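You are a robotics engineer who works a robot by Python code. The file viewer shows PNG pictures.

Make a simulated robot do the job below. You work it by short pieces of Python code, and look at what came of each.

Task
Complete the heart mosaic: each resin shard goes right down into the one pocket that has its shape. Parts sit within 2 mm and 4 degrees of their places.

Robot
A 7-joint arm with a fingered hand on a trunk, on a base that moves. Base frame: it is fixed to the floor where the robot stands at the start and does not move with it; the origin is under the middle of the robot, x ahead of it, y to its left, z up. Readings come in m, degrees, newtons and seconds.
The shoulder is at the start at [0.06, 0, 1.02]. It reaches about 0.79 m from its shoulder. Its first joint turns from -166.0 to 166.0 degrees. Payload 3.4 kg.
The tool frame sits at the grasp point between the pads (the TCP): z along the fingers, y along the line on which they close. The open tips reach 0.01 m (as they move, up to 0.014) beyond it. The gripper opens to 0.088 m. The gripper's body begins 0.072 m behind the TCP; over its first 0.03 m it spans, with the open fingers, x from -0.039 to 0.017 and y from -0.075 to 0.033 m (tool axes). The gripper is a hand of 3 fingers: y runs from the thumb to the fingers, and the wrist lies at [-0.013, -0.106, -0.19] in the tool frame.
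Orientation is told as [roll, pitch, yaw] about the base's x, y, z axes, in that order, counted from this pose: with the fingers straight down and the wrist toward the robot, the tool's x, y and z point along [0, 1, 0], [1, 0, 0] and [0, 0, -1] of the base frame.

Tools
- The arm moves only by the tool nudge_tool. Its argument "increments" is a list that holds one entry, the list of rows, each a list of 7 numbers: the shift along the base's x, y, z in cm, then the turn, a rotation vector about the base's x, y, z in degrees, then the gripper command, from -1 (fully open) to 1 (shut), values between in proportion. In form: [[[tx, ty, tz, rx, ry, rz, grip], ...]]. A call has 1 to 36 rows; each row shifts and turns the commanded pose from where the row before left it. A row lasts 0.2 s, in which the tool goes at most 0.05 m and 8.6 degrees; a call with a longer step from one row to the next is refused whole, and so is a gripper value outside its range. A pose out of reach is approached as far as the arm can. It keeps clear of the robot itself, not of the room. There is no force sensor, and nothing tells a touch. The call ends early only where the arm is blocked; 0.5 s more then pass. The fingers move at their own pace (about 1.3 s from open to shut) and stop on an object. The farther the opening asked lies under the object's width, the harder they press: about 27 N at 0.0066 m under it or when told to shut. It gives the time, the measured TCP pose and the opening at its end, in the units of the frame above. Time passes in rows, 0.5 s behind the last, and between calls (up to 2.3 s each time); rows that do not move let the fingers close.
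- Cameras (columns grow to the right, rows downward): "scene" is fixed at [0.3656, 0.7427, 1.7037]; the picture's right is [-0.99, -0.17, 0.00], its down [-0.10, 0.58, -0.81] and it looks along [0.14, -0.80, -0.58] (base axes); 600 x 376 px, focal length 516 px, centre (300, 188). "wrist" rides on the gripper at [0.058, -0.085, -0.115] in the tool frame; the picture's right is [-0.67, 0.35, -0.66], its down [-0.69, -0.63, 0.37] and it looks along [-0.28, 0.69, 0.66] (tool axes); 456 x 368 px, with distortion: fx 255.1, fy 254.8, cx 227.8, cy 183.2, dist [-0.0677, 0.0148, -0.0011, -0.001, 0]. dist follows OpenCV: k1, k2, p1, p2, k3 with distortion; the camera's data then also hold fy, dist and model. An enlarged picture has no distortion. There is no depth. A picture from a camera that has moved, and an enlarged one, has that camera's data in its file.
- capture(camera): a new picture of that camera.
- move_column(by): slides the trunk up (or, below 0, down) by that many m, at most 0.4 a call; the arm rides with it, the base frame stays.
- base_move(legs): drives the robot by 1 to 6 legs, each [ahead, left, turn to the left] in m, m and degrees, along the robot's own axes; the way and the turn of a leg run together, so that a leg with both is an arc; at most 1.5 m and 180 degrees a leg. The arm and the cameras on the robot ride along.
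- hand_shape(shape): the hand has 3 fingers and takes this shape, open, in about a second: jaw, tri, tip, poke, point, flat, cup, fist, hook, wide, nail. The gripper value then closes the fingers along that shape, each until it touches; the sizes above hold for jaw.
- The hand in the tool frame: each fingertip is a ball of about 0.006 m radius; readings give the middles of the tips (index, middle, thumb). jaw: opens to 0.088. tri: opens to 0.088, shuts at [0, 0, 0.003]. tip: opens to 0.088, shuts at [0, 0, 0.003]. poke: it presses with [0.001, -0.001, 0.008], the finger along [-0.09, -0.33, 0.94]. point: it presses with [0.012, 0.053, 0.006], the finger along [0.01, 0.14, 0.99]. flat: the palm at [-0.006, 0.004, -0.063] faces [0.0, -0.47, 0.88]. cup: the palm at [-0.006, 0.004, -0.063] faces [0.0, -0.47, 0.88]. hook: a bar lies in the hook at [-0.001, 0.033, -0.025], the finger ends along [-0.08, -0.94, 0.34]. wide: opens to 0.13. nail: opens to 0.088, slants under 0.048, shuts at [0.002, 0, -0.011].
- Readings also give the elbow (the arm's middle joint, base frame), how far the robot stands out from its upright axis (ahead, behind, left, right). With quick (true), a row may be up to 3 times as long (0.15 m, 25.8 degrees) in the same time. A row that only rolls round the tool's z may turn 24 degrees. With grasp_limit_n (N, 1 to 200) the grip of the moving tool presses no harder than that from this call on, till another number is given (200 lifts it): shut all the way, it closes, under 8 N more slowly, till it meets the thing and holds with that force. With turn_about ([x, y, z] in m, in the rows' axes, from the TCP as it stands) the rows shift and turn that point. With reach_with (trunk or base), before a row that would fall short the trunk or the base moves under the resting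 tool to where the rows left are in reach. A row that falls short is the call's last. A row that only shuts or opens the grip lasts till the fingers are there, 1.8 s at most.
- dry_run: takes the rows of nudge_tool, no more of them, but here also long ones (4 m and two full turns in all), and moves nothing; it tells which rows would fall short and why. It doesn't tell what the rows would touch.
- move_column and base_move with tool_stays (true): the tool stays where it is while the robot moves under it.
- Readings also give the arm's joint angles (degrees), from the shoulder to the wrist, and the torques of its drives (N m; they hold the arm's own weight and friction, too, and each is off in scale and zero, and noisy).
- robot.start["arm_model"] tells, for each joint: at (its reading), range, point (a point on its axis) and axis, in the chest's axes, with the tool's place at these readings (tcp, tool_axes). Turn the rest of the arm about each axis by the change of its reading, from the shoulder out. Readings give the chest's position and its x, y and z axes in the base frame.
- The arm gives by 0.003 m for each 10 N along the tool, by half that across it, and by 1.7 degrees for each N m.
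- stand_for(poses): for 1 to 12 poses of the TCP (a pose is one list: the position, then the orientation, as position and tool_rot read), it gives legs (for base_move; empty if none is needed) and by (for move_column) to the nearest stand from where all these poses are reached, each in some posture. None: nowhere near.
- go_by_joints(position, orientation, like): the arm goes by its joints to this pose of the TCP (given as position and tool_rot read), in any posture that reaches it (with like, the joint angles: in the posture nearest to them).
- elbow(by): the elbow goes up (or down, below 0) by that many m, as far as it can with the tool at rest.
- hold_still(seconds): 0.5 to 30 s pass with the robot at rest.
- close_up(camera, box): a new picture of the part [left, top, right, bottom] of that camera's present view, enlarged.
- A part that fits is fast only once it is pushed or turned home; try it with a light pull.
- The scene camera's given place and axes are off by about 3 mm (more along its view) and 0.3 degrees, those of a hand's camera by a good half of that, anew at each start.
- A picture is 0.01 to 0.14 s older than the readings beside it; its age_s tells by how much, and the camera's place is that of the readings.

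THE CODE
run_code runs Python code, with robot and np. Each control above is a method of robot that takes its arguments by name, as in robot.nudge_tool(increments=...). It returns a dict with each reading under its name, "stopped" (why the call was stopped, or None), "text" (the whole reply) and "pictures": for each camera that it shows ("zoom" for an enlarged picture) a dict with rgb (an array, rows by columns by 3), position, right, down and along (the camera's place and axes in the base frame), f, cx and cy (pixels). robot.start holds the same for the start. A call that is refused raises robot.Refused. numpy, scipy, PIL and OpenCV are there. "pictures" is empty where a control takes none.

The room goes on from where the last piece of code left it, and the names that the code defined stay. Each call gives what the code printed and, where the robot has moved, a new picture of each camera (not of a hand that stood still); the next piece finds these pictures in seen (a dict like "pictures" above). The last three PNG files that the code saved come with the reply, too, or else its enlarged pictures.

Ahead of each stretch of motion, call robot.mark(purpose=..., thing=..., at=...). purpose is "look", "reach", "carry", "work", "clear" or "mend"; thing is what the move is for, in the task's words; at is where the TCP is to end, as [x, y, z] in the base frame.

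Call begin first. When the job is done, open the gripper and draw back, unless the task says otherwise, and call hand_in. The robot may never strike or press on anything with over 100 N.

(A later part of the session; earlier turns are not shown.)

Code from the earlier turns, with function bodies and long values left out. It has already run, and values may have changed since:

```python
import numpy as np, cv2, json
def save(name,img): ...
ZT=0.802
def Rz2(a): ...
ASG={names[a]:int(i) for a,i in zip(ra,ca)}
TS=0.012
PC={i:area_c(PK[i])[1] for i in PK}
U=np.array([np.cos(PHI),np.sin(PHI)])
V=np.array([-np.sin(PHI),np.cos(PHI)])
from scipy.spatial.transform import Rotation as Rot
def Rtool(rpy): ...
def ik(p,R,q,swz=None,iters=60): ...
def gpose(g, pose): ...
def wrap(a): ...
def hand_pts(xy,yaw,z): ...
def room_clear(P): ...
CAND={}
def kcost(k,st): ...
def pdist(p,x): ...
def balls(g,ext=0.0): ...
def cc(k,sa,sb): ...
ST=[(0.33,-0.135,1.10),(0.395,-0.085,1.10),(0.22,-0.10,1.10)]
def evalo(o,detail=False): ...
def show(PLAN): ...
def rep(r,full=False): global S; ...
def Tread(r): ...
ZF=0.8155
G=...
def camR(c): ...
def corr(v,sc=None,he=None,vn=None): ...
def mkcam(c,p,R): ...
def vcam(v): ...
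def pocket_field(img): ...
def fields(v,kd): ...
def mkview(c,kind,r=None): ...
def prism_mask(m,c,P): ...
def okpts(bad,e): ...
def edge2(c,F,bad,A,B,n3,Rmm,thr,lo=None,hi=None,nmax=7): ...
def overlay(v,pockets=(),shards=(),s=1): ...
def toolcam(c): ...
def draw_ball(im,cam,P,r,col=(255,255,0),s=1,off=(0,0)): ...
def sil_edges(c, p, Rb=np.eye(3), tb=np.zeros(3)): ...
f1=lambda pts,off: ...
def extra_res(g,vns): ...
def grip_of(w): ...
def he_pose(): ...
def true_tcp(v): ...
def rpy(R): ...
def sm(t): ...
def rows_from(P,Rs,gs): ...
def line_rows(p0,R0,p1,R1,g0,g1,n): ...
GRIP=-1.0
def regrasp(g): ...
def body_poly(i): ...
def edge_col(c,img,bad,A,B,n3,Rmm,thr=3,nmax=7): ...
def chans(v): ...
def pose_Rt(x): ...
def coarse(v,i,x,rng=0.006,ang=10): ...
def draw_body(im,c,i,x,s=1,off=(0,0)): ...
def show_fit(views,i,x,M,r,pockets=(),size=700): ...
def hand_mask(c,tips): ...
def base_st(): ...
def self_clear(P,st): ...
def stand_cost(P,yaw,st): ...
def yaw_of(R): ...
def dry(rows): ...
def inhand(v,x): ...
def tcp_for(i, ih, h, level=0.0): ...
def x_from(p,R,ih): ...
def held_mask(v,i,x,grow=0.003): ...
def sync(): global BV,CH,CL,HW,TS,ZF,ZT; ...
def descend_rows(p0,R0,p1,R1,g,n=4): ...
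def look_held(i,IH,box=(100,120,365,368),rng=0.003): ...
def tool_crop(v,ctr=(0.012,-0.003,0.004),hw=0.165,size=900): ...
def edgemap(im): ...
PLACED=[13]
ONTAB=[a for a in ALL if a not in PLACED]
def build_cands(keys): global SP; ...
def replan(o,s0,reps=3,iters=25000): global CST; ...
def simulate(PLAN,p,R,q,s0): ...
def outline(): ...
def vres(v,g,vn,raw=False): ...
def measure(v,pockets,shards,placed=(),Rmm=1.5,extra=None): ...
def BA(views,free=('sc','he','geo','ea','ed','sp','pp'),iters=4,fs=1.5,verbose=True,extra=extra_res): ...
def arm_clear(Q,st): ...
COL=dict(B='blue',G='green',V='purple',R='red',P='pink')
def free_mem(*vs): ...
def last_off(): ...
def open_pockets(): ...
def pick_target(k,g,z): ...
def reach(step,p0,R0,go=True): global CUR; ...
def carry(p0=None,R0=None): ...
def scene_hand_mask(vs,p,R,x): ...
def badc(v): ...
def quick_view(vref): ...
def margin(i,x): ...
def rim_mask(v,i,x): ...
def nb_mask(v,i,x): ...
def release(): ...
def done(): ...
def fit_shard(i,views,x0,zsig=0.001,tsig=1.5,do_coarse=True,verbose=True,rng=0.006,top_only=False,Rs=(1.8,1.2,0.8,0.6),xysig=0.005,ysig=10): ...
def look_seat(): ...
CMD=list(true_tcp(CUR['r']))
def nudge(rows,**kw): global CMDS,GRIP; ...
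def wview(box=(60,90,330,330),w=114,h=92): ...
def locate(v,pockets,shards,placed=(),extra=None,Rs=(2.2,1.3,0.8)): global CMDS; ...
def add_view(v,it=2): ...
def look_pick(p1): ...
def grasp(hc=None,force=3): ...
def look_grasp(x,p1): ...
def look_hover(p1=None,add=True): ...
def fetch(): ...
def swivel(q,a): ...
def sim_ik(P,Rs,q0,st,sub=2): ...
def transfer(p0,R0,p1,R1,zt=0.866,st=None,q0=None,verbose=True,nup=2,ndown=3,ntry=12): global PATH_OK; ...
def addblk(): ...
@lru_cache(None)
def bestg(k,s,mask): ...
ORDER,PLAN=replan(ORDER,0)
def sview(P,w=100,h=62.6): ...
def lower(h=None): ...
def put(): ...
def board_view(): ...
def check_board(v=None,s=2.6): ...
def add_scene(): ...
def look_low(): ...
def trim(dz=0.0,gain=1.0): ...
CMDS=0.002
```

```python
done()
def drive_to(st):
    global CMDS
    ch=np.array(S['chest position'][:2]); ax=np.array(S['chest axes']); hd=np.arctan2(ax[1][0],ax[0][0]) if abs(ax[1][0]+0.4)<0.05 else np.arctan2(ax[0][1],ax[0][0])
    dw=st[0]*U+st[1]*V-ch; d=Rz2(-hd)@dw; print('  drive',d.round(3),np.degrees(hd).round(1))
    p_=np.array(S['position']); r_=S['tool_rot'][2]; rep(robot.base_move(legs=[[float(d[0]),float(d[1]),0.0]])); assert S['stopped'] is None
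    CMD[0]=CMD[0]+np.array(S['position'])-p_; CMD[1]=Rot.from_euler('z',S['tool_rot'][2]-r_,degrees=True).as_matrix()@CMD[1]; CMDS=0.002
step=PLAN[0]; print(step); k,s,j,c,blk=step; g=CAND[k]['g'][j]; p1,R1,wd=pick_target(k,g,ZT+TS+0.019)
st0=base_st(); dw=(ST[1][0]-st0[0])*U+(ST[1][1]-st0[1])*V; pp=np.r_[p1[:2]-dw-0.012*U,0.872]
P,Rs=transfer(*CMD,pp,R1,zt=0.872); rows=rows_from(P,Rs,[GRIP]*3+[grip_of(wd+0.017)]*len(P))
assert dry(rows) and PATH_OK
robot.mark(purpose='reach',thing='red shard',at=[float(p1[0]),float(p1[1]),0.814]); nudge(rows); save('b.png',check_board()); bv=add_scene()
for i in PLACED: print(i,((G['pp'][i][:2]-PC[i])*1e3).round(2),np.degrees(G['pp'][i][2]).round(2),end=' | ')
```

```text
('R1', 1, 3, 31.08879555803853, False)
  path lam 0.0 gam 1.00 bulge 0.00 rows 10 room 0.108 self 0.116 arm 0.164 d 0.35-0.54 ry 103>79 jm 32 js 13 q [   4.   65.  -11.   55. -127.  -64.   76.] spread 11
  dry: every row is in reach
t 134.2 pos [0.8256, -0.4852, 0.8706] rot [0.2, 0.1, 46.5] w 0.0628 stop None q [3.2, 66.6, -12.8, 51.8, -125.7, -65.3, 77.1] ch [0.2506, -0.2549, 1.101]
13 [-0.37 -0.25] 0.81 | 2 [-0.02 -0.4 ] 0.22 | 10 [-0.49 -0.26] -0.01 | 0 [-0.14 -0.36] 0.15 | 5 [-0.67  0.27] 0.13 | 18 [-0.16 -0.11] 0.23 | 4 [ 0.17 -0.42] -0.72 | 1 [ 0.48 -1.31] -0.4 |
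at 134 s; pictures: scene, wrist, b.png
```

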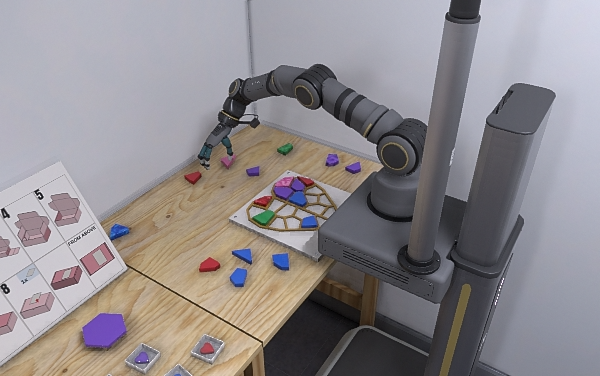

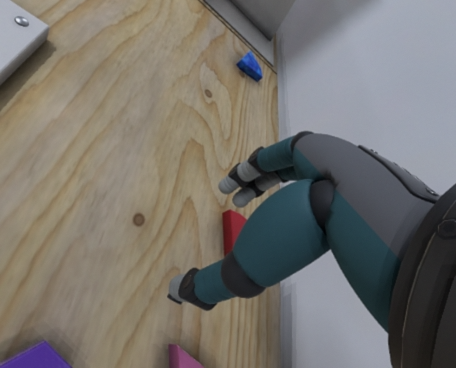

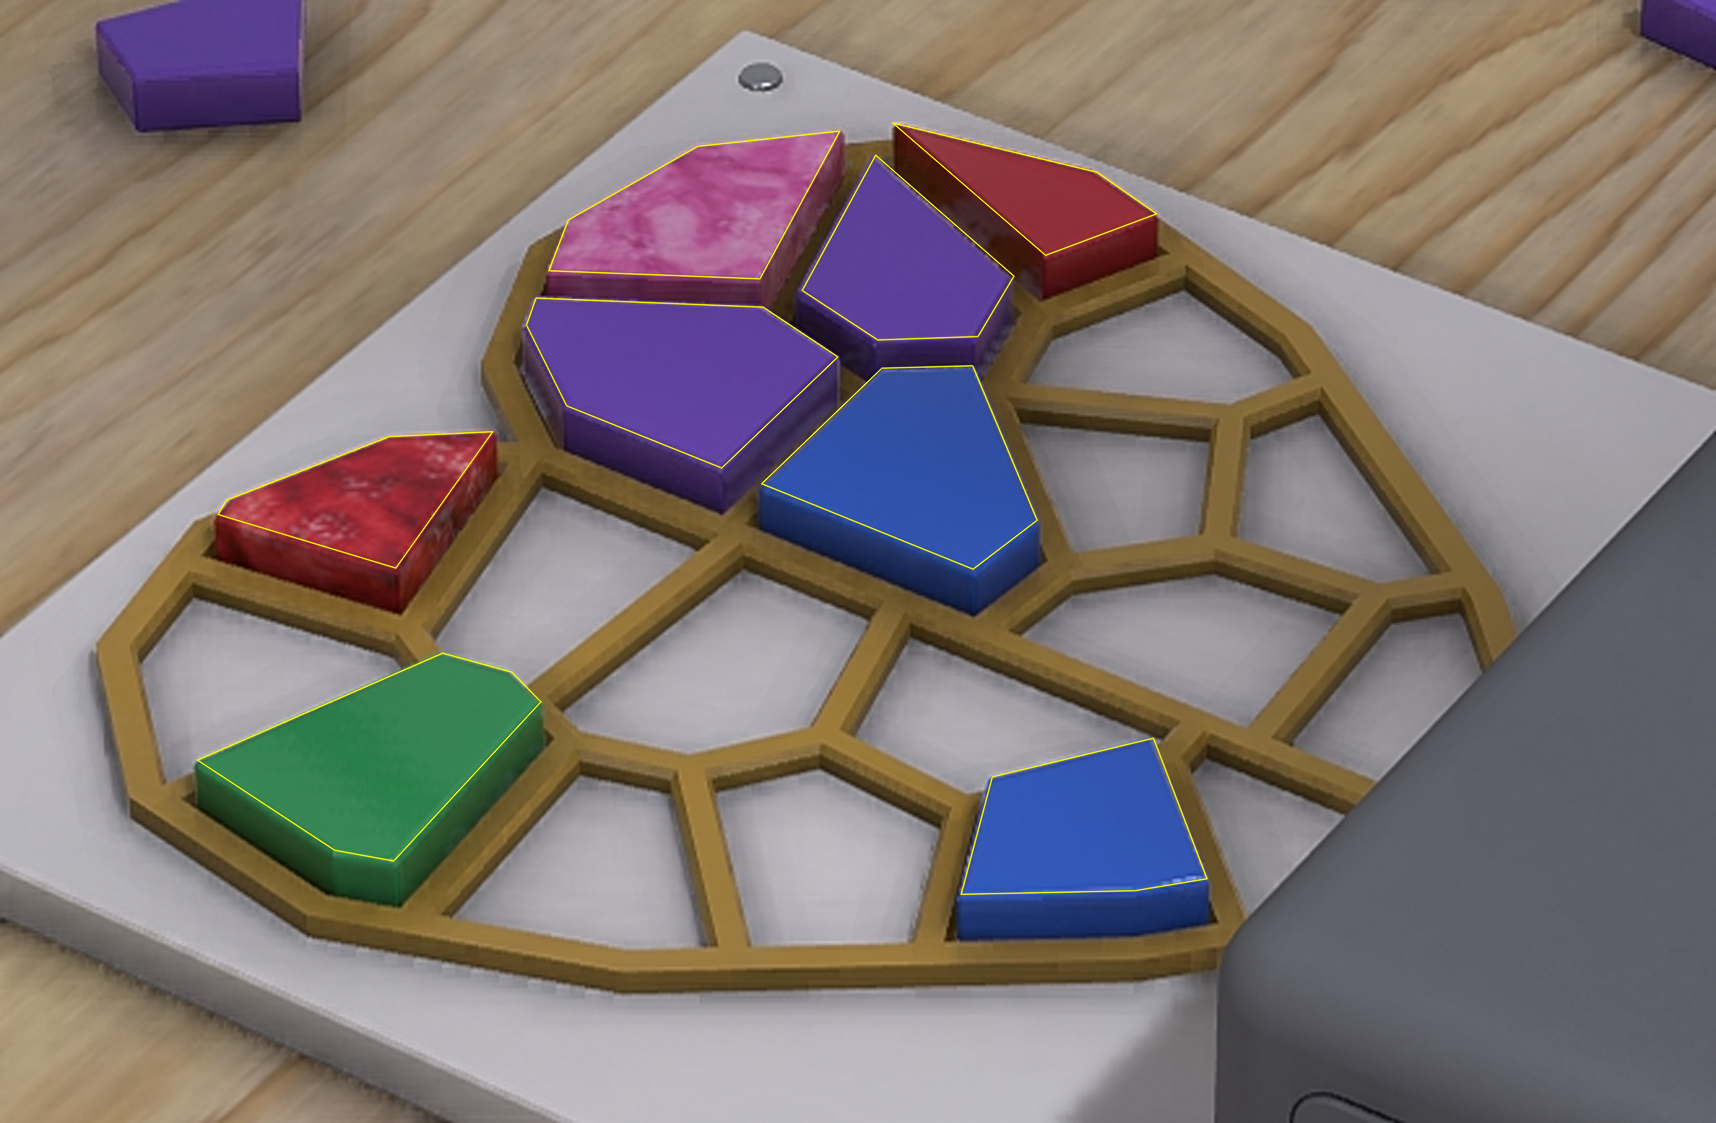

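```python
print(S['chest axes']); drive_to(ST[1]); print(np.round(base_st(),4))
def reach_short(step):
    global CUR
    k,s,j,c,blk=step; g=CAND[k]['g'][j]; CUR=dict(k=k,i=ASG[k],g=g,blk=blk,name=COL[k[0]]+' shard'); p1,R1,wd=pick_target(k,g,ZT+TS+0.019); CUR['wd']=wd
    rows=line_rows(*CMD,p1,R1,GRIP,grip_of(wd+0.017),4); assert dry(rows+[[0,0,-2,0,0,0,GRIP]])
    robot.mark(purpose='reach',thing=CUR['name'],at=[float(p1[0]),float(p1[1]),0.814]); nudge(rows); return look_pick(p1)
save('a.png',reach_short(PLAN[0]))
```

```text
[[0.9183, -0.3959, -0.0002], [0.3959, 0.9183, -0.0004], [0.0003, 0.0003, 1.0]]
  drive [0.068 0.033] -23.3
t 135.6 pos [0.904, -0.483, 0.8722] rot [0.1, 0.1, 46.5] w 0.0628 stop None q [3.2, 66.5, -12.7, 51.9, -125.6, -65.2, 76.9] ch [0.328, -0.2523, 1.1]
[ 0.4016 -0.0999  1.1   ]
  dry: every row is in reach
t 136.9 pos [0.9108, -0.4876, 0.8306] rot [0.1, 0.1, 46.5] w 0.0628 stop None q [4.0, 75.2, -12.7, 43.4, -124.7, -64.6, 77.2] ch [0.3277, -0.2524, 1.1]
  view n 45 med 0.058 p90 0.273 [-1.12  0.35 -0.37] [-0.11  0.13  0.03] sd [0.21 0.14 0.27]
  at [-0.81 -2.25 -2.41] own pts 28
at 137 s; pictures: scene, wrist, a.png
```

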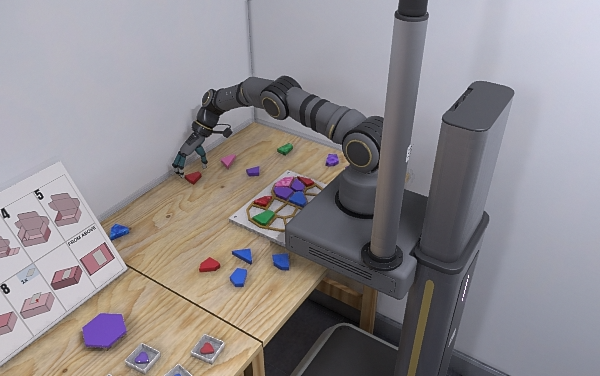

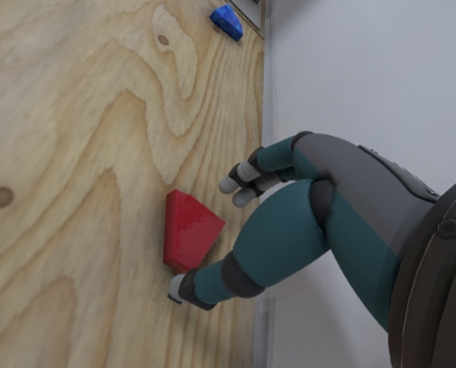

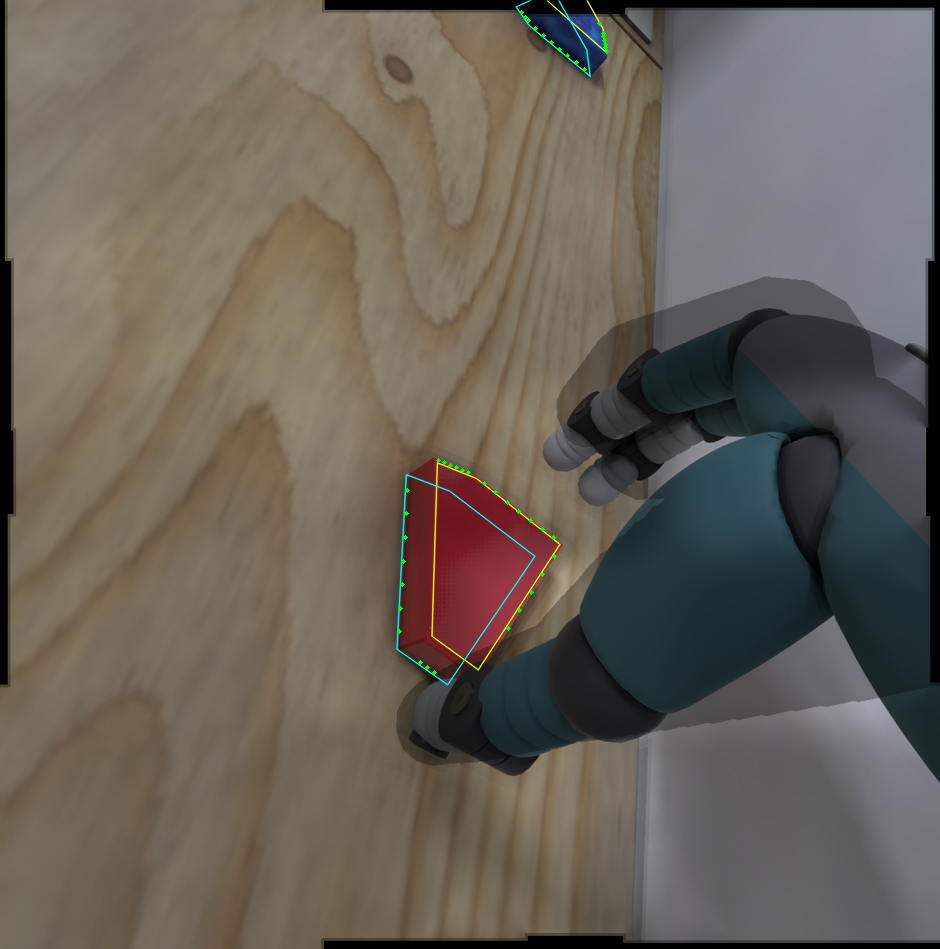

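```python
ST[1]=base_st()
def look_hover(p1=None,add=True):
    i=CUR['i']; v=wview(box=(40,40,365,368),w=76,h=61.3); ex=held_mask(v,i,x_from(*true_tcp(v),CUR['ih']))
    locate(v,open_pockets(),ONTAB,PLACED,extra=ex)
    if add: add_view(v)
    xh=x_from(*true_tcp(v),CUR['ih']); vs=sview(xh[:3]); vs['bad']|=scene_hand_mask(vs,*true_tcp(v),xh)
    x,sd,M,r=fit_shard(i,[v,vs],xh,zsig=0.0007,tsig=1.5,rng=0.002,xysig=0.0015,ysig=3); CUR['ih']=inhand(v,x); CUR['h']=v; CUR['x']=x; CUR['hs']=vs
    print('  shard rel pocket',((x[:3]-np.r_[PC[i],ZF])*1e3).round(2),np.degrees(wrap(x[3:])).round(2),'in hand',(CUR['ih'][0]*1e3).round(2),'tips',S['fingertips'])
    CUR['ok']=np.median(np.abs(r))<0.2 and len(r)>=12 and sd[:2].max()<0.0005
    im=show_fit([v,vs],i,x,M,r,[i],size=700); free_mem(v); return im
a=grasp(); save('a.png',a)
if CUR['ok']: save('b.png',carry())
```

```text
shard fit n [63] med 0.06 out 0 d [ 0.13 -0.03 -0.25] tilt [-0.    0.01] dyaw -0.31 sd [0.14 0.06 0.17] [0.06 0.06 0.15] up [0. 0. 0.]
t 139.6 pos [0.912, -0.486, 0.813] rot [0.0, 0.1, 46.0] w 0.0422 stop None q [4.0, 78.0, -12.7, 41.6, -124.0, -63.4, 77.1] ch [0.3277, -0.2524, 1.1]
  tips [[0.0043, 0.026, 0.0038], [-0.009, 0.0264, 0.0045], [0.0, -0.0286, 0.003]] wd 0.0464
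  view: no landmarks
  shard fit n [51] med 0.05 out 2 d [ 0.4   0.62 -0.14] tilt [-0.08 -0.07] dyaw -1.07 sd [0.19 0.08 0.21] [0.29 0.23 0.23] up [0.1 0.1 0.1]
  tcp err [ 0.51 -0.29  0.1 ] in hand [ 6.72  0.47 13.18]
  path lam 0.0 gam 1.00 bulge 0.00 rows 15 room 0.028 self 0.055 arm 0.149 d 0.26-0.55 ry 78>110 jm 32 js 13 q [   1.   26.   -6.  140. -123.  -46.   18.] spread 20
  dry: every row is in reach
t 143.1 pos [0.6116, -0.3008, 0.8392] rot [-0.2, 0.0, 79.3] w 0.042 stop None q [0.8, 26.2, -6.2, 139.2, -122.3, -46.0, 18.0] ch [0.3279, -0.2526, 1.1012]
  view n 175 med 0.079 p90 0.352 [-0.79 -0.28  0.15] [ 0.02 -0.02 -0.02] sd [0.09 0.06 0.08]
sc [-2.52 -1.08  4.63] [-0.1  -0.04  0.06] he [-2.   -0.12 -1.3 ] [ 0.04 -0.02  0.18] geo 800.30 814.22 13.87 0.71 5.12 1.19 1.32 0.47 -0.36
  med 0.060 0.095 0.041 0.041 0.019 0.051 0.018 0.065 0.035 0.057 0.047 0.049 0.039 0.064 0.039 0.055 0.056 0.048 0.046 0.049 0.046
  shard fit n [52, 23] med 0.04 out 0 d [ 0.46 -0.05 -0.33] tilt [-0.22 -2.28] dyaw -0.47 sd [0.05 0.06 0.08] [0.35 0.29 0.18] up [ 0.2  0.2  0.3 -0.  -0. ]
  shard rel pocket [ 0.4   0.42 11.72] [-0.22 -2.28 -0.09] in hand [ 6.26  0.51 13.51] tips [[0.0053, 0.025, 0.0036], [-0.0084, 0.0269, 0.0031], [0.0, -0.0286, 0.003]]
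at 143 s; pictures: scene, wrist, a.png, b.png
```

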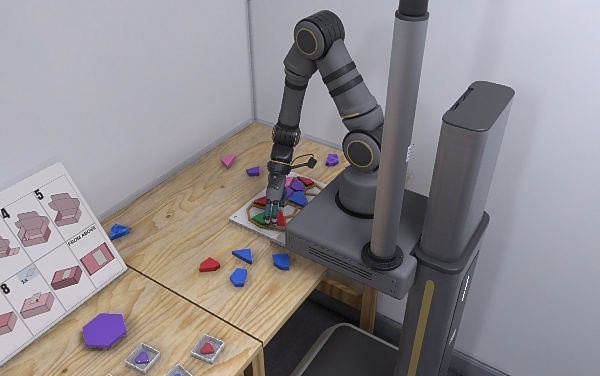

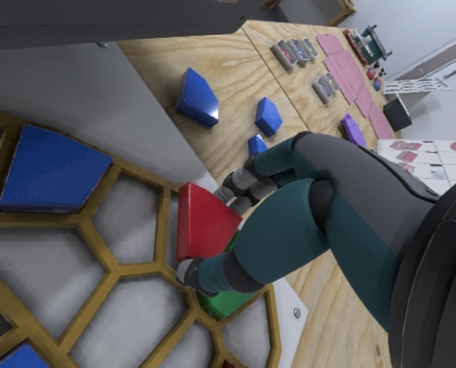

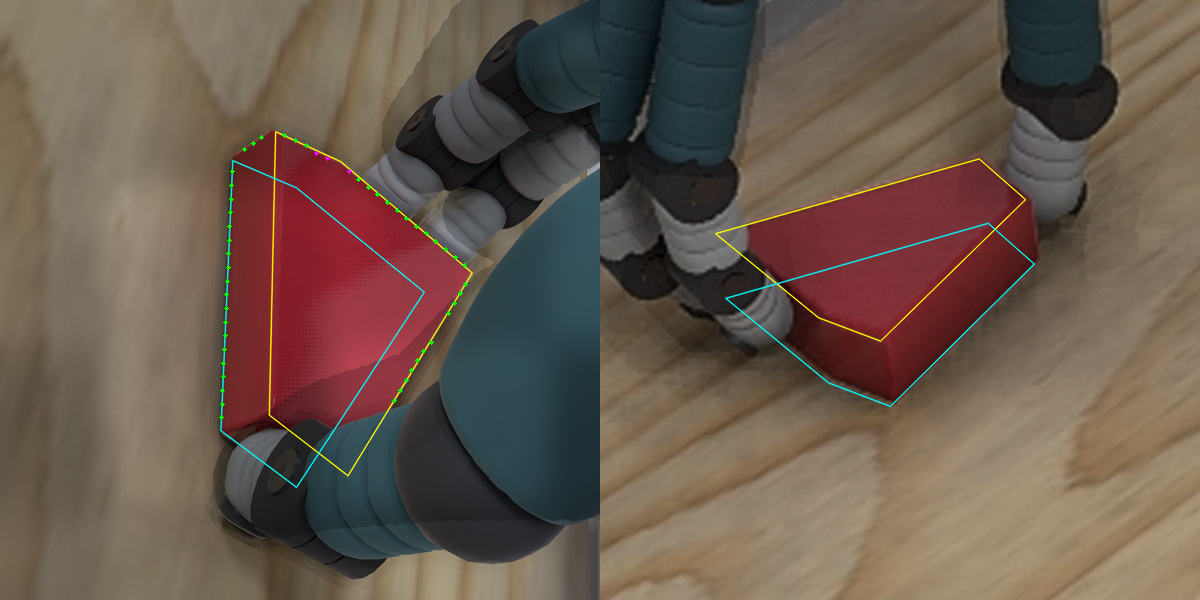

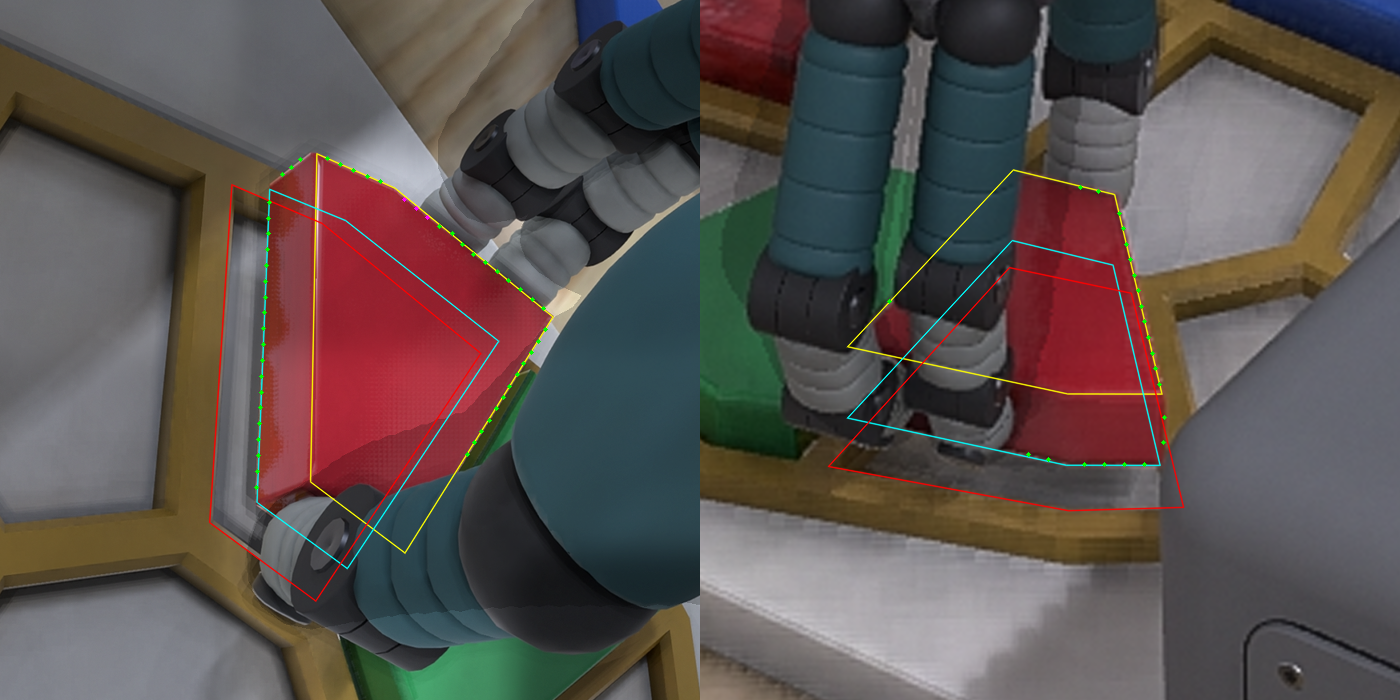

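```python
def open_w(extra=0.003):
    t=S['fingertips']; return max(2*(-t[2][1]+extra-0.0062),2*(max(t[0][1],t[1][1])+extra+0.001-0.0058))
def release(extra=0.003):
    i=CUR['i']; p0,R0=true_tcp(CUR['h']); robot.mark(purpose='clear',thing=CUR['name'],at=[float(a) for a in p0]); w=open_w(extra); print('  open to %.4f (width %.4f)'%(w,CUR['wd']))
    nudge([[0,0,0,0,0,0,grip_of(w)]]); print('  tips',S['fingertips']); return look_seat()
def look_seat():
    i=CUR['i']; x0=np.r_[PC[i],ZF+0.0003,0,0,0]; v=wview(box=(60,60,365,368),w=76,h=61.3)
    locate(v,[a for a in open_pockets() if a!=i],ONTAB,PLACED,extra=held_mask(v,i,x0,0.004)); vs=sview(x0[:3]); vs['bad']|=scene_hand_mask(vs,*true_tcp(v),x0)
    x,sd,M,r=fit_shard(i,[v,vs],x0,zsig=0.0003,tsig=0.5,do_coarse=False,top_only=True,Rs=(1.8,1.2,0.8),xysig=0.0007,ysig=1.5); CUR['r']=v
    CUR['ok']=len(r)>=8 and np.median(np.abs(r))<0.15 and abs(x[2]-x0[2])<0.0005 and np.abs(x[3:5]).max()<0.02 and margin(i,x)>-0.0005
    print('  seat',((x[:3]-np.r_[PC[i],ZF])*1e3).round(2),np.degrees(x[3:]).round(2),'margin %.2f'%(margin(i,x)*1e3),CUR['ok'])
    im=show_fit([v,vs],i,x0,M,r,[i],size=700); free_mem(v); CUR['xs']=x; return im
put()
```

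```text
lower to 2.2
t 144.3 pos [0.6128, -0.3003, 0.8299] rot [1.1, -0.1, 79.3] w 0.0429 stop None q [0.7, 29.1, -6.0, 137.7, -122.0, -45.7, 18.0] ch [0.328, -0.2526, 1.1012]
  view n 161 med 0.044 p90 0.161 [ 0.03 -0.18  0.11] [-0.06 -0.08 -0.03] sd [0.08 0.06 0.07]
  shard fit n [32, 16] med 0.04 out 6 d [-0.1  -0.11  0.39] tilt [ 0.09 -0.28] dyaw 0.09 sd [0.07 0.07 0.09] [0.4  0.36 0.24] up [0.4 0.4 0. ]
  shard rel pocket [ 0.44 -0.1   2.69] [ 0.09 -0.28 -0.05] margin 0.24 tips [[0.0052, 0.0251, 0.0042], [-0.0084, 0.0269, 0.0031], [0.0, -0.0286, 0.003]]
  open to 0.0508 (width 0.0464)
t 145.2 pos [0.6126, -0.3007, 0.8297] rot [1.1, -0.1, 79.2] w 0.0502 stop None q [0.8, 29.1, -6.1, 137.7, -122.0, -45.7, 17.9] ch [0.3279, -0.2527, 1.1012]
  tips [[0.0049, 0.0297, 0.0032], [-0.0084, 0.0301, 0.003], [-0.0002, -0.0329, 0.0031]]
  view n 155 med 0.044 p90 0.142 [-0.55  0.08 -0.53] [-0.07 -0.07 -0.04] sd [0.08 0.06 0.07]
  shard fit n [31, 18] med 0.08 out 3 d [ 0.36  0.25 -0.65] tilt [-0.33 -0.38] dyaw 0.19 sd [0.07 0.07 0.09] [0.38 0.33 0.24] up [-0.6]
  seat [ 0.36  0.25 -0.35] [-0.33 -0.38  0.19] margin 0.35 False
at 145 s; pictures: scene, wrist, c.png
```

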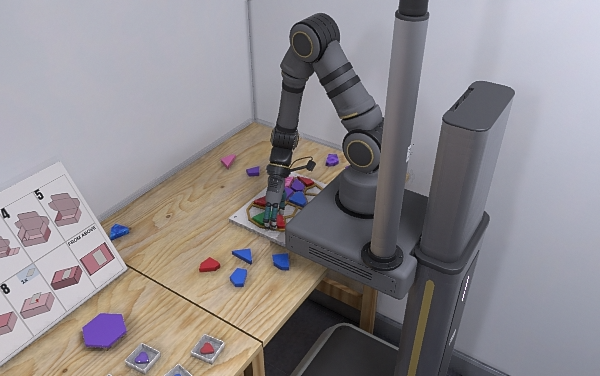

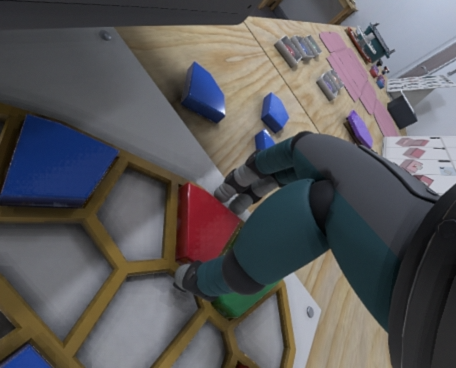

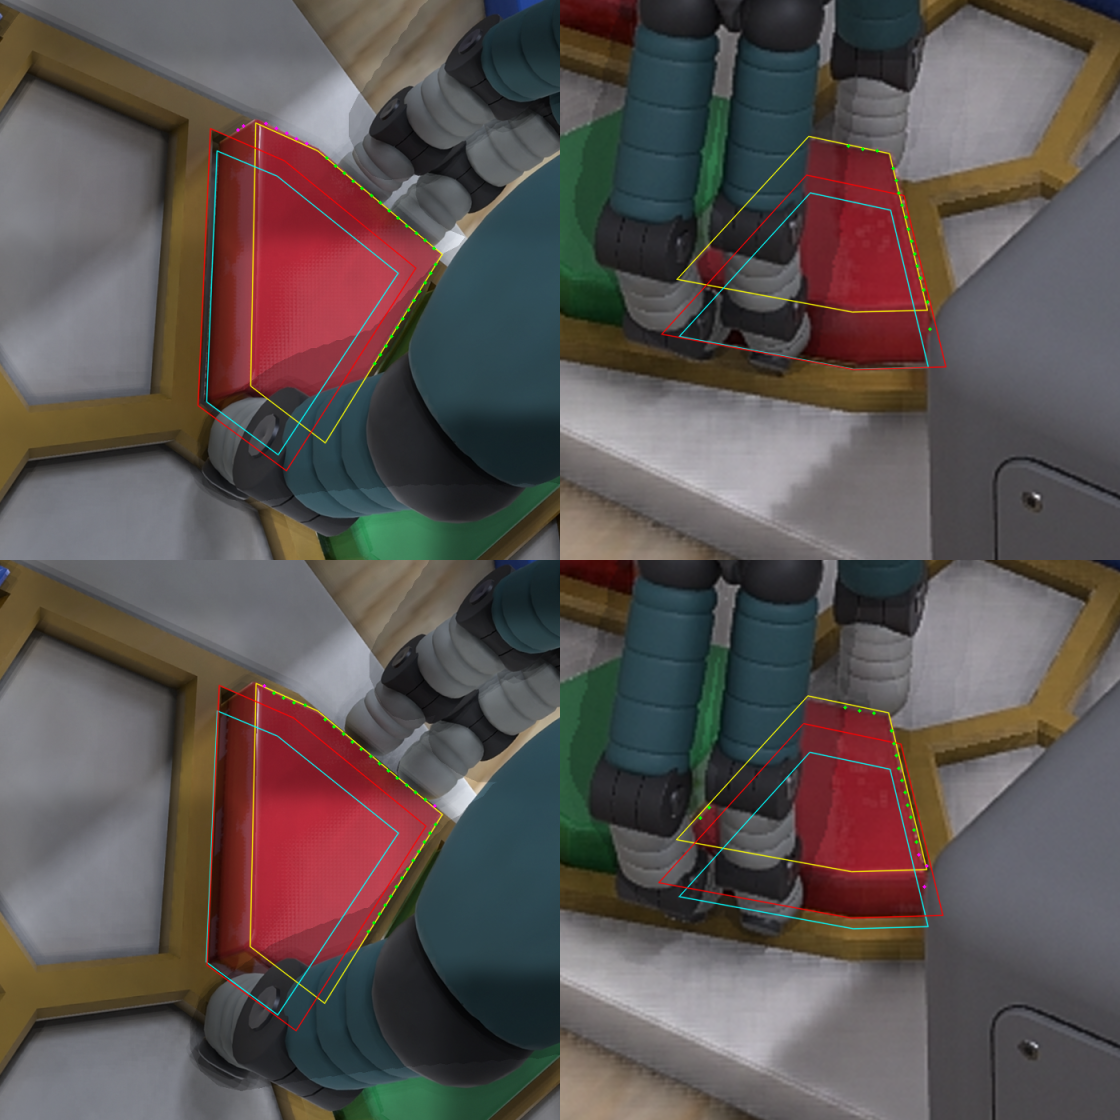

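```python
done(); print(PLAN[0]); simulate(PLAN[:2],*CMD,S['joint angles'],1); fetch()
```

```text
('B3', 1, 9, 29.405698396286894, False)
B3  path lam 0.0 gam 1.00 bulge 0.00 rows 16 room 0.027 self 0.056 arm 0.151 d 0.26-0.55 ry 110>28 jm 36 js 14 q [ -32.   77.  -18.   45. -123.  -35.  119.] spread 9
    path lam 0.0 gam 1.00 bulge 0.00 rows 15 room 0.027 self 0.057 arm 0.150 d 0.24-0.55 ry 28>59 jm 31 js 15 q [  3.  26.  -4. 144. -73. -34.  18.] spread 44
G1  path lam 0.5 gam 1.50 bulge 0.00 rows 25 room 0.044 self 0.057 arm 0.170 d 0.24-0.47 ry 59>-81 jm 47 js 9 q [-11.  69. -47.  83.   9.  38.  84.] spread 12
    path lam 0.0 gam 0.65 bulge 0.00 rows 29 room 0.044 self 0.067 arm 0.166 d 0.29-0.47 ry -81>107 jm 29 js 14 q [  18.   30.   -2.  132. -124.  -45.   23.] spread 34
  path lam 0.0 gam 1.00 bulge 0.00 rows 16 room 0.025 self 0.055 arm 0.165 d 0.26-0.55 ry 110>28 jm 35 js 14 q [ -32.   75.  -19.   45. -124.  -36.  121.] spread 9
  dry: every row is in reach
t 148.9 pos [1.0205, -0.2056, 0.8327] rot [0.2, 0.5, 28.8] w 0.0633 stop None q [-32.0, 76.0, -20.0, 42.5, -124.3, -37.9, 122.7] ch [0.3282, -0.2525, 1.1008]
  view n 22 med 0.054 p90 0.208 [-0.85  0.37  0.57] [ 0.03  0.05 -0.04] sd [0.24 0.23 0.3 ]
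  at [0.12 0.61 1.08] own pts 22
  shard fit n [52] med 0.06 out 2 d [ 0.17  0.02 -0.21] tilt [0.01 0.01] dyaw 0.20 sd [0.18 0.07 0.22] [0.06 0.06 0.18] up [0.1 0.4 0.4]
t 151.7 pos [1.0208, -0.2073, 0.8115] rot [-0.1, -0.3, 28.7] w 0.0421 stop None q [-31.3, 78.8, -18.9, 41.2, -122.8, -35.7, 120.4] ch [0.3282, -0.2525, 1.1008]
  tips [[0.0048, 0.0237, 0.0028], [-0.009, 0.0232, 0.0027], [0.0004, -0.0308, 0.0024]] wd 0.0455
  view: no landmarks
  shard fit n [40] med 0.02 out 0 d [-1.63  0.08 -0.09] tilt [0.05 0.08] dyaw 0.83 sd [0.4  0.13 0.42] [0.29 0.26 0.26] up [-0.   0.3  0.3]
  tcp err [ 0.47 -0.31 -0.24] in hand [-0.63 -2.72 12.83]
  path lam 0.0 gam 1.00 bulge 0.00 rows 15 room 0.025 self 0.059 arm 0.146 d 0.24-0.55 ry 28>57 jm 32 js 16 q [  1.  24.  -6. 144. -73. -34.  21.] spread 44
  dry: every row is in reach
t 155.1 pos [0.6777, -0.3406, 0.8381] rot [0.0, 0.3, 26.3] w 0.0424 stop None q [5.8, 24.6, -1.1, 142.9, -73.3, -31.8, 20.5] ch [0.3265, -0.252, 1.1018]
  view n 108 med 0.093 p90 0.320 [-0.23  0.83 -0.51] [0.   0.1  0.01] sd [0.13 0.1  0.11]
sc [-2.7  -1.14  4.65] [-0.1  -0.03  0.06] he [-1.98 -0.13 -1.32] [ 0.04 -0.02  0.19] geo 800.35 814.26 13.84 0.71 5.11 1.21 1.30 0.47 -0.35
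  med 0.060 0.096 0.042 0.041 0.021 0.055 0.018 0.065 0.038 0.058 0.048 0.048 0.038 0.055 0.038 0.051 0.055 0.050 0.048 0.052 0.038 0.048
  shard fit n [40, 37] med 0.05 out 10 d [-0.16 -0.13  0.32] tilt [-0.39 -0.06] dyaw -0.95 sd [0.12 0.08 0.1 ] [0.52 0.46 0.4 ] up [-0.   0.   0.   0.8  0.9 -1.1 -0.9]
  shard rel pocket [ 0.4  -0.2  11.38] [-0.39 -0.06 -0.55] in hand [-0.67 -2.92 12.51] tips [[0.0057, 0.0225, 0.0026], [-0.009, 0.0232, 0.0027], [0.0008, -0.0309, 0.0027]]
at 155 s; pictures: scene, wrist, a.png, b.png
```

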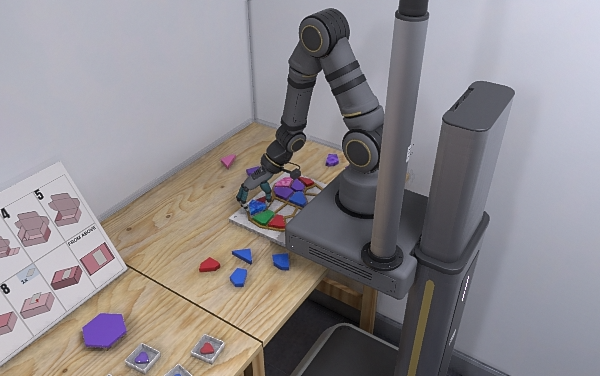

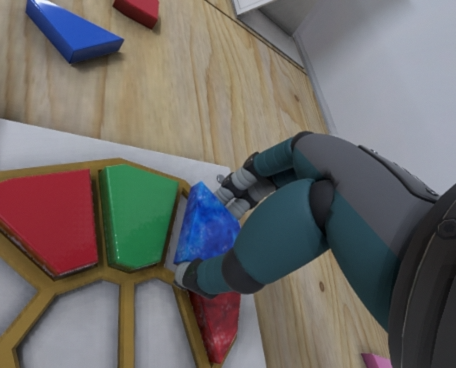

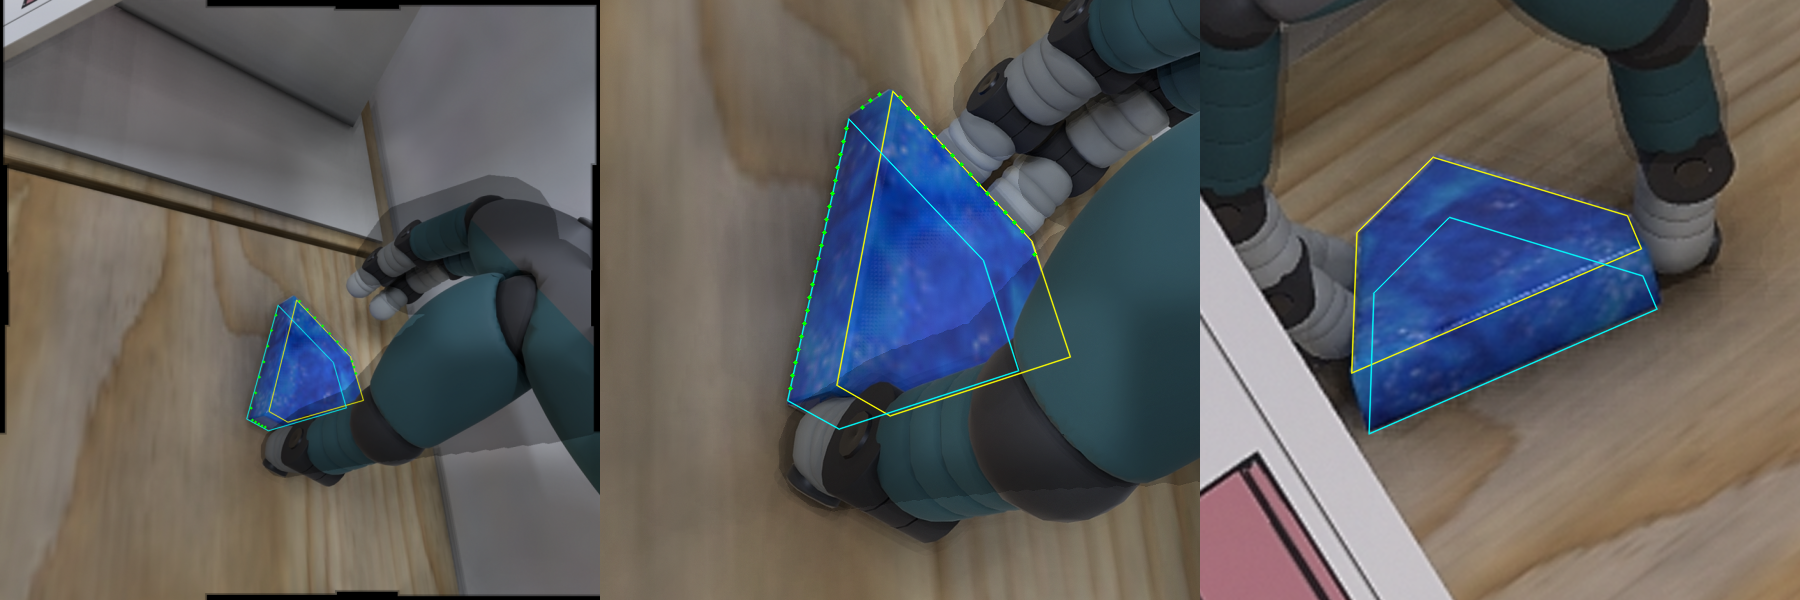

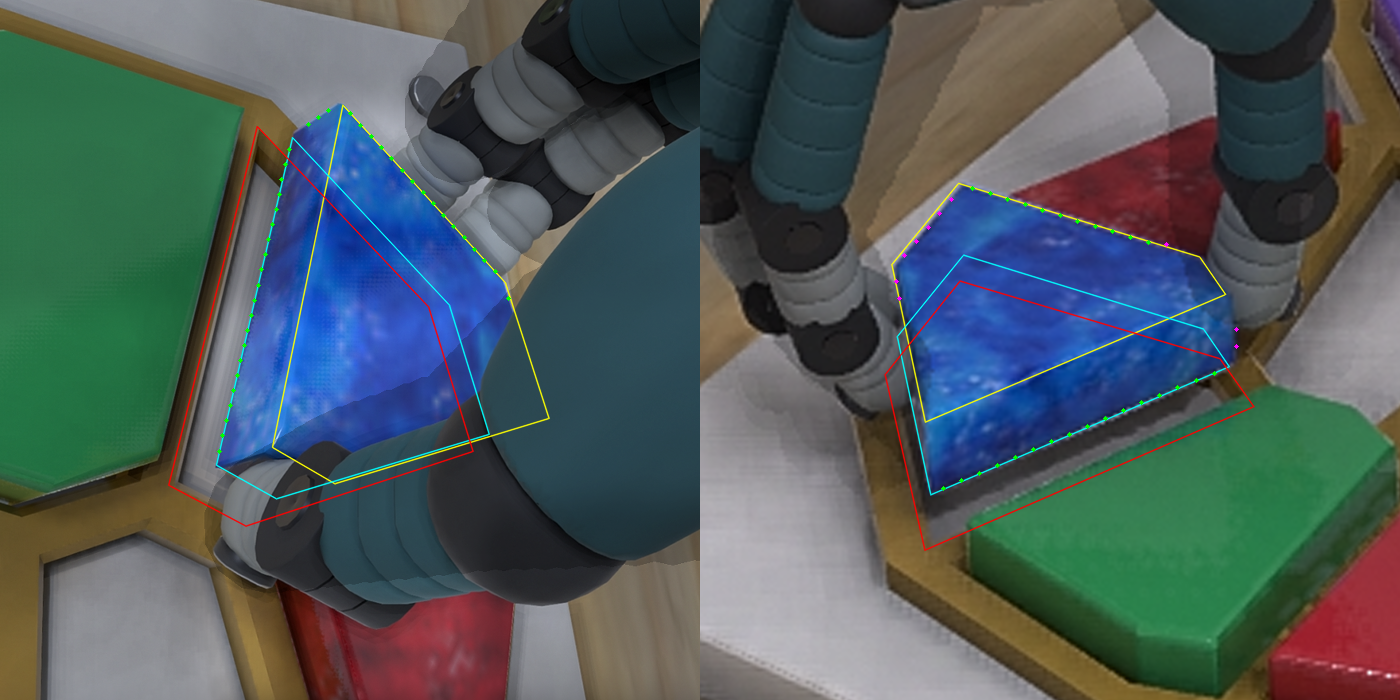

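```python
put()
```

```text
lower to 2.3
t 156.2 pos [0.6769, -0.3399, 0.8294] rot [0.5, 0.3, 26.2] w 0.0424 stop None q [5.9, 27.0, -1.3, 142.2, -71.7, -32.7, 18.4] ch [0.3265, -0.252, 1.1018]
  view n 69 med 0.033 p90 0.090 [-0.02  0.2   0.54] [-0.09  0.1   0.  ] sd [0.14 0.14 0.11]
  shard fit n [18, 20] med 0.05 out 1 d [-1.04 -0.08  0.99] tilt [-0.21 -0.05] dyaw -0.21 sd [0.16 0.18 0.13] [0.5  0.46 0.42] up [ 0.2  0.2 -0.3 -0.1  0.2]
  shard rel pocket [-1.25 -0.08  3.97] [-0.21 -0.05 -0.81] margin -0.42 tips [[0.0057, 0.0225, 0.0026], [-0.009, 0.0232, 0.0027], [0.0008, -0.0309, 0.0027]]
  open to 0.0554 (width 0.0455)
t 157.4 pos [0.6766, -0.34, 0.829] rot [0.4, 0.3, 26.2] w 0.0558 stop None q [5.9, 27.1, -1.3, 142.3, -71.5, -32.7, 18.1] ch [0.3265, -0.2519, 1.1018]
  tips [[0.0051, 0.0355, 0.0023], [-0.0085, 0.0327, 0.0028], [-0.0001, -0.0354, 0.003]]
  view n 67 med 0.035 p90 0.090 [-0.11 -0.32 -0.85] [-0.11  0.16 -0.02] sd [0.14 0.14 0.11]
  shard fit n [18, 21] med 0.04 out 3 d [-0.59 -0.39  0.28] tilt [-0.14 -0.03] dyaw 0.08 sd [0.16 0.18 0.12] [0.41 0.38 0.35] up [0.6 0.1 0.2]
  seat [-0.59 -0.39  0.58] [-0.14 -0.03  0.08] margin -0.02 True
at 157 s; pictures: scene, wrist, c.png
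```

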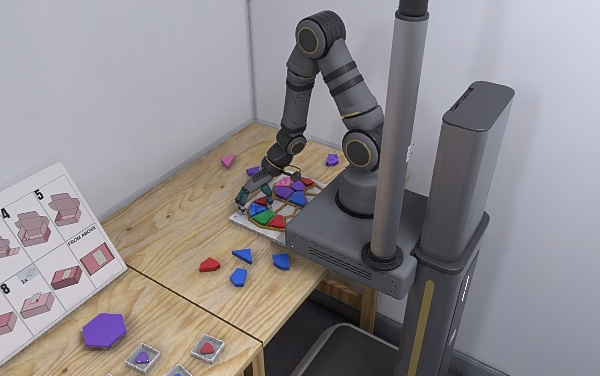

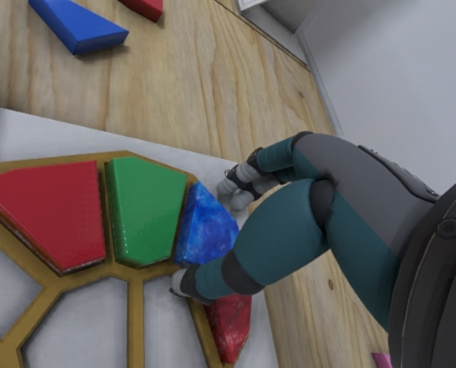

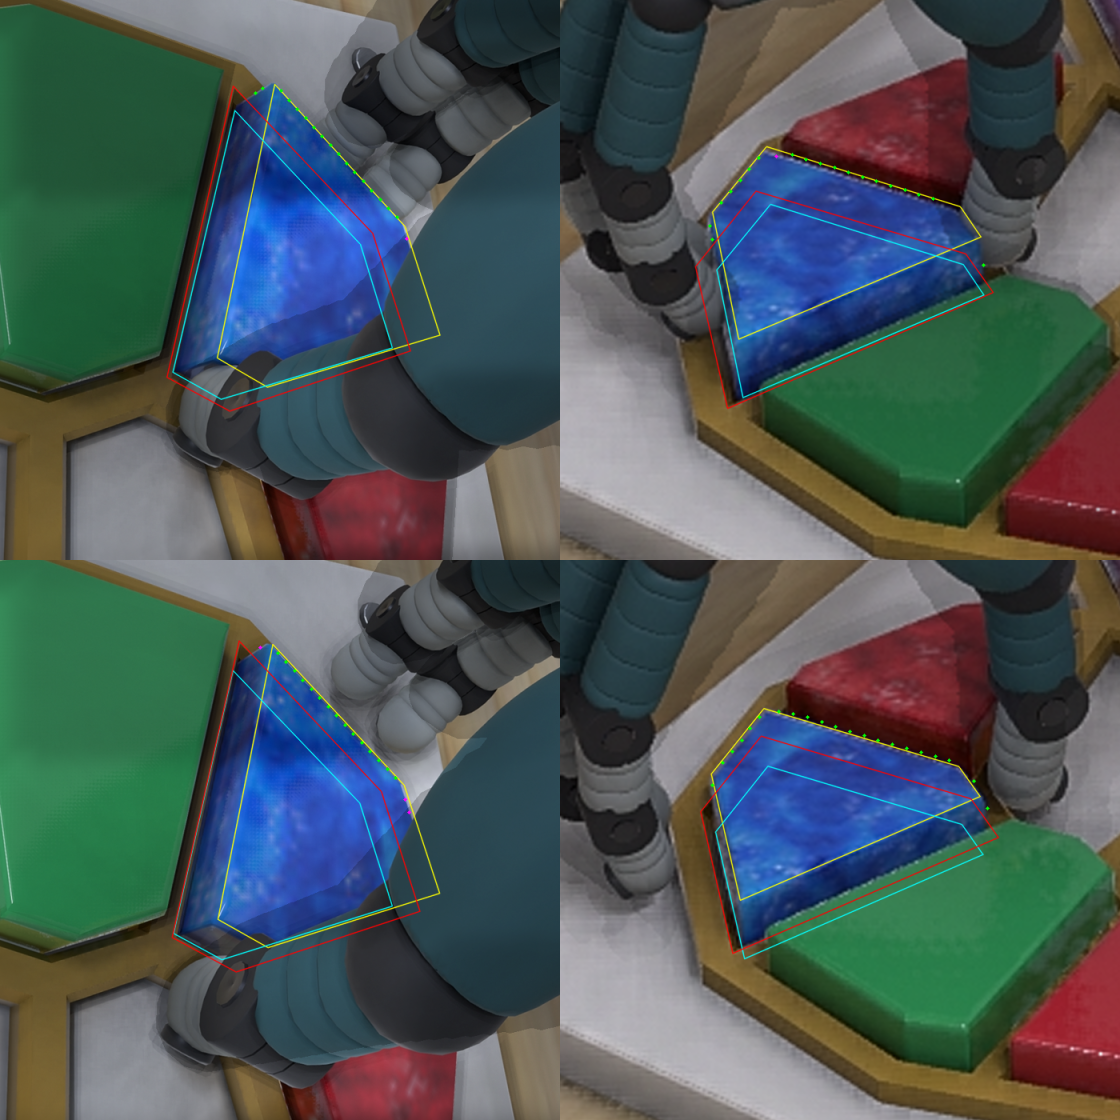

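```python
done()
print(PLACED); show(PLAN)
import inspect
print(ORDER)
print(PLAN[0])
```

```text
[13, 2, 10, 0, 5, 18, 4, 1, 15, 12]
G1 11 stand 1 c 49 s 31 BLK [-13.  28.   3.] w 53 off -1 [ 5.  6. 11.] pick -81 0.47 place 107 0.30
P2 9 stand 3 c 35 s 35 free [-21. -21. -26.] w 33 off -6 [21.  6. 32.] pick 65 0.51 place 97 0.31
B6 16 stand 2 c 30 s 30 free [22. 22. 18.] w 47 off 1 [6. 5. 7.] pick 67 0.43 place -97 0.35
B5 8 stand 2 c 8 s 5 free [-3. -3. -3.] w 39 off 1 [ 5.  7. 17.] pick 19 0.28 place -98 0.34
B4 19 stand 2 c 49 s 30 BLK [24. 24. 24.] w 32 off -1 [19. 28.  9.] pick 97 0.48 place -87 0.27
P1 7 stand 2 c 26 s 17 free [-13. -13. -14.] w 28 off -1 [26. 15.  9.] pick 57 0.33 place -137 0.42
R3 3 stand 2 c 20 s 10 BLK [ 3.  3. -3.] w 38 off 0 [10.  5.  4.] pick -43 0.45 place -4 0.31
V3 17 stand 2 c 16 s 4 BLK [-3. -3. -2.] w 34 off -1 [24. 15.  8.] pick 21 0.38 place -110 0.38
V4 6 stand 2 c 25 s 13 BLK [ -8.  -8. -11.] w 30 off -1 [17. 13. 13.] pick -34 0.53 place 65 0.35
V2 14 stand 2 c 25 s 12 BLK [6. 6. 9.] w 54 off -1 [8. 5. 6.] pick -30 0.44 place -101 0.41
['|', 'G1', 'P2', 'B6', 'B5', 'B4', 'P1', 'R3', 'V3', 'V4', 'V2']
('G1', 1, 28, 49.19483128485507, True)
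at 157 s; pictures: none, as the robot has not moved
```

```python
im=reach(PLAN[0],*CMD); a=grasp(); im=cv2.resize(im,(600,600),interpolation=cv2.INTER_AREA); save('a.png',np.hstack([im,a])); print(CUR['ok'])
```

```text
path lam 0.5 gam 1.50 bulge 0.00 rows 25 room 0.041 self 0.060 arm 0.184 d 0.24-0.47 ry 57>-81 jm 49 js 9 q [-12.  67. -48.  83.  10.  40.  83.] spread 12
  dry: every row is in reach
t 163.0 pos [0.6629, -0.6957, 0.8328] rot [0.1, -0.2, -125.4] w 0.0716 stop None q [-12.4, 66.5, -48.8, 84.4, 10.2, 39.4, 82.2] ch [0.3268, -0.2541, 1.0994]
  view n 59 med 0.064 p90 0.157 [ 0.03 -0.27  0.71] [ 0.   -0.02 -0.01] sd [0.13 0.22 0.26]
sc [-2.72 -1.05  4.84] [-0.1  -0.03  0.06] he [-1.97 -0.11 -1.3 ] [ 0.04 -0.02  0.19] geo 800.31 814.22 13.84 0.71 5.11 1.21 1.31 0.46 -0.34
  med 0.062 0.095 0.041 0.042 0.021 0.055 0.018 0.064 0.039 0.058 0.049 0.047 0.035 0.055 0.035 0.052 0.057 0.049 0.048 0.051 0.036 0.042 0.053
  at [-1.61  0.41  0.91] own pts 23
  shard fit n [41] med 0.05 out 0 d [-0.07 -0.06 -0.16] tilt [-0. -0.] dyaw 0.06 sd [0.15 0.09 0.18] [0.06 0.06 0.27] up [ 0.2  0.2 -0.2]
t 165.9 pos [0.6647, -0.6954, 0.8141] rot [0.1, -0.2, -125.4] w 0.0501 stop None q [-11.6, 69.4, -47.8, 82.6, 10.8, 38.5, 83.4] ch [0.3268, -0.254, 1.0994]
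  tips [[0.005, 0.0275, 0.0032], [-0.0095, 0.0263, 0.0037], [0.0001, -0.0352, 0.0026]] wd 0.0529
  view: no landmarks
  shard fit n [37] med 0.05 out 0 d [ 0.69  1.33 -0.53] tilt [ 0.04 -0.08] dyaw -0.16 sd [0.24 0.12 0.26] [0.27 0.28 0.31] up [0.2 0.2 0.2]
  tcp err [0.05 0.17 0.06] in hand [-1.16 -7.31 14.6 ]
True
at 166 s; pictures: scene, wrist, a.png
```

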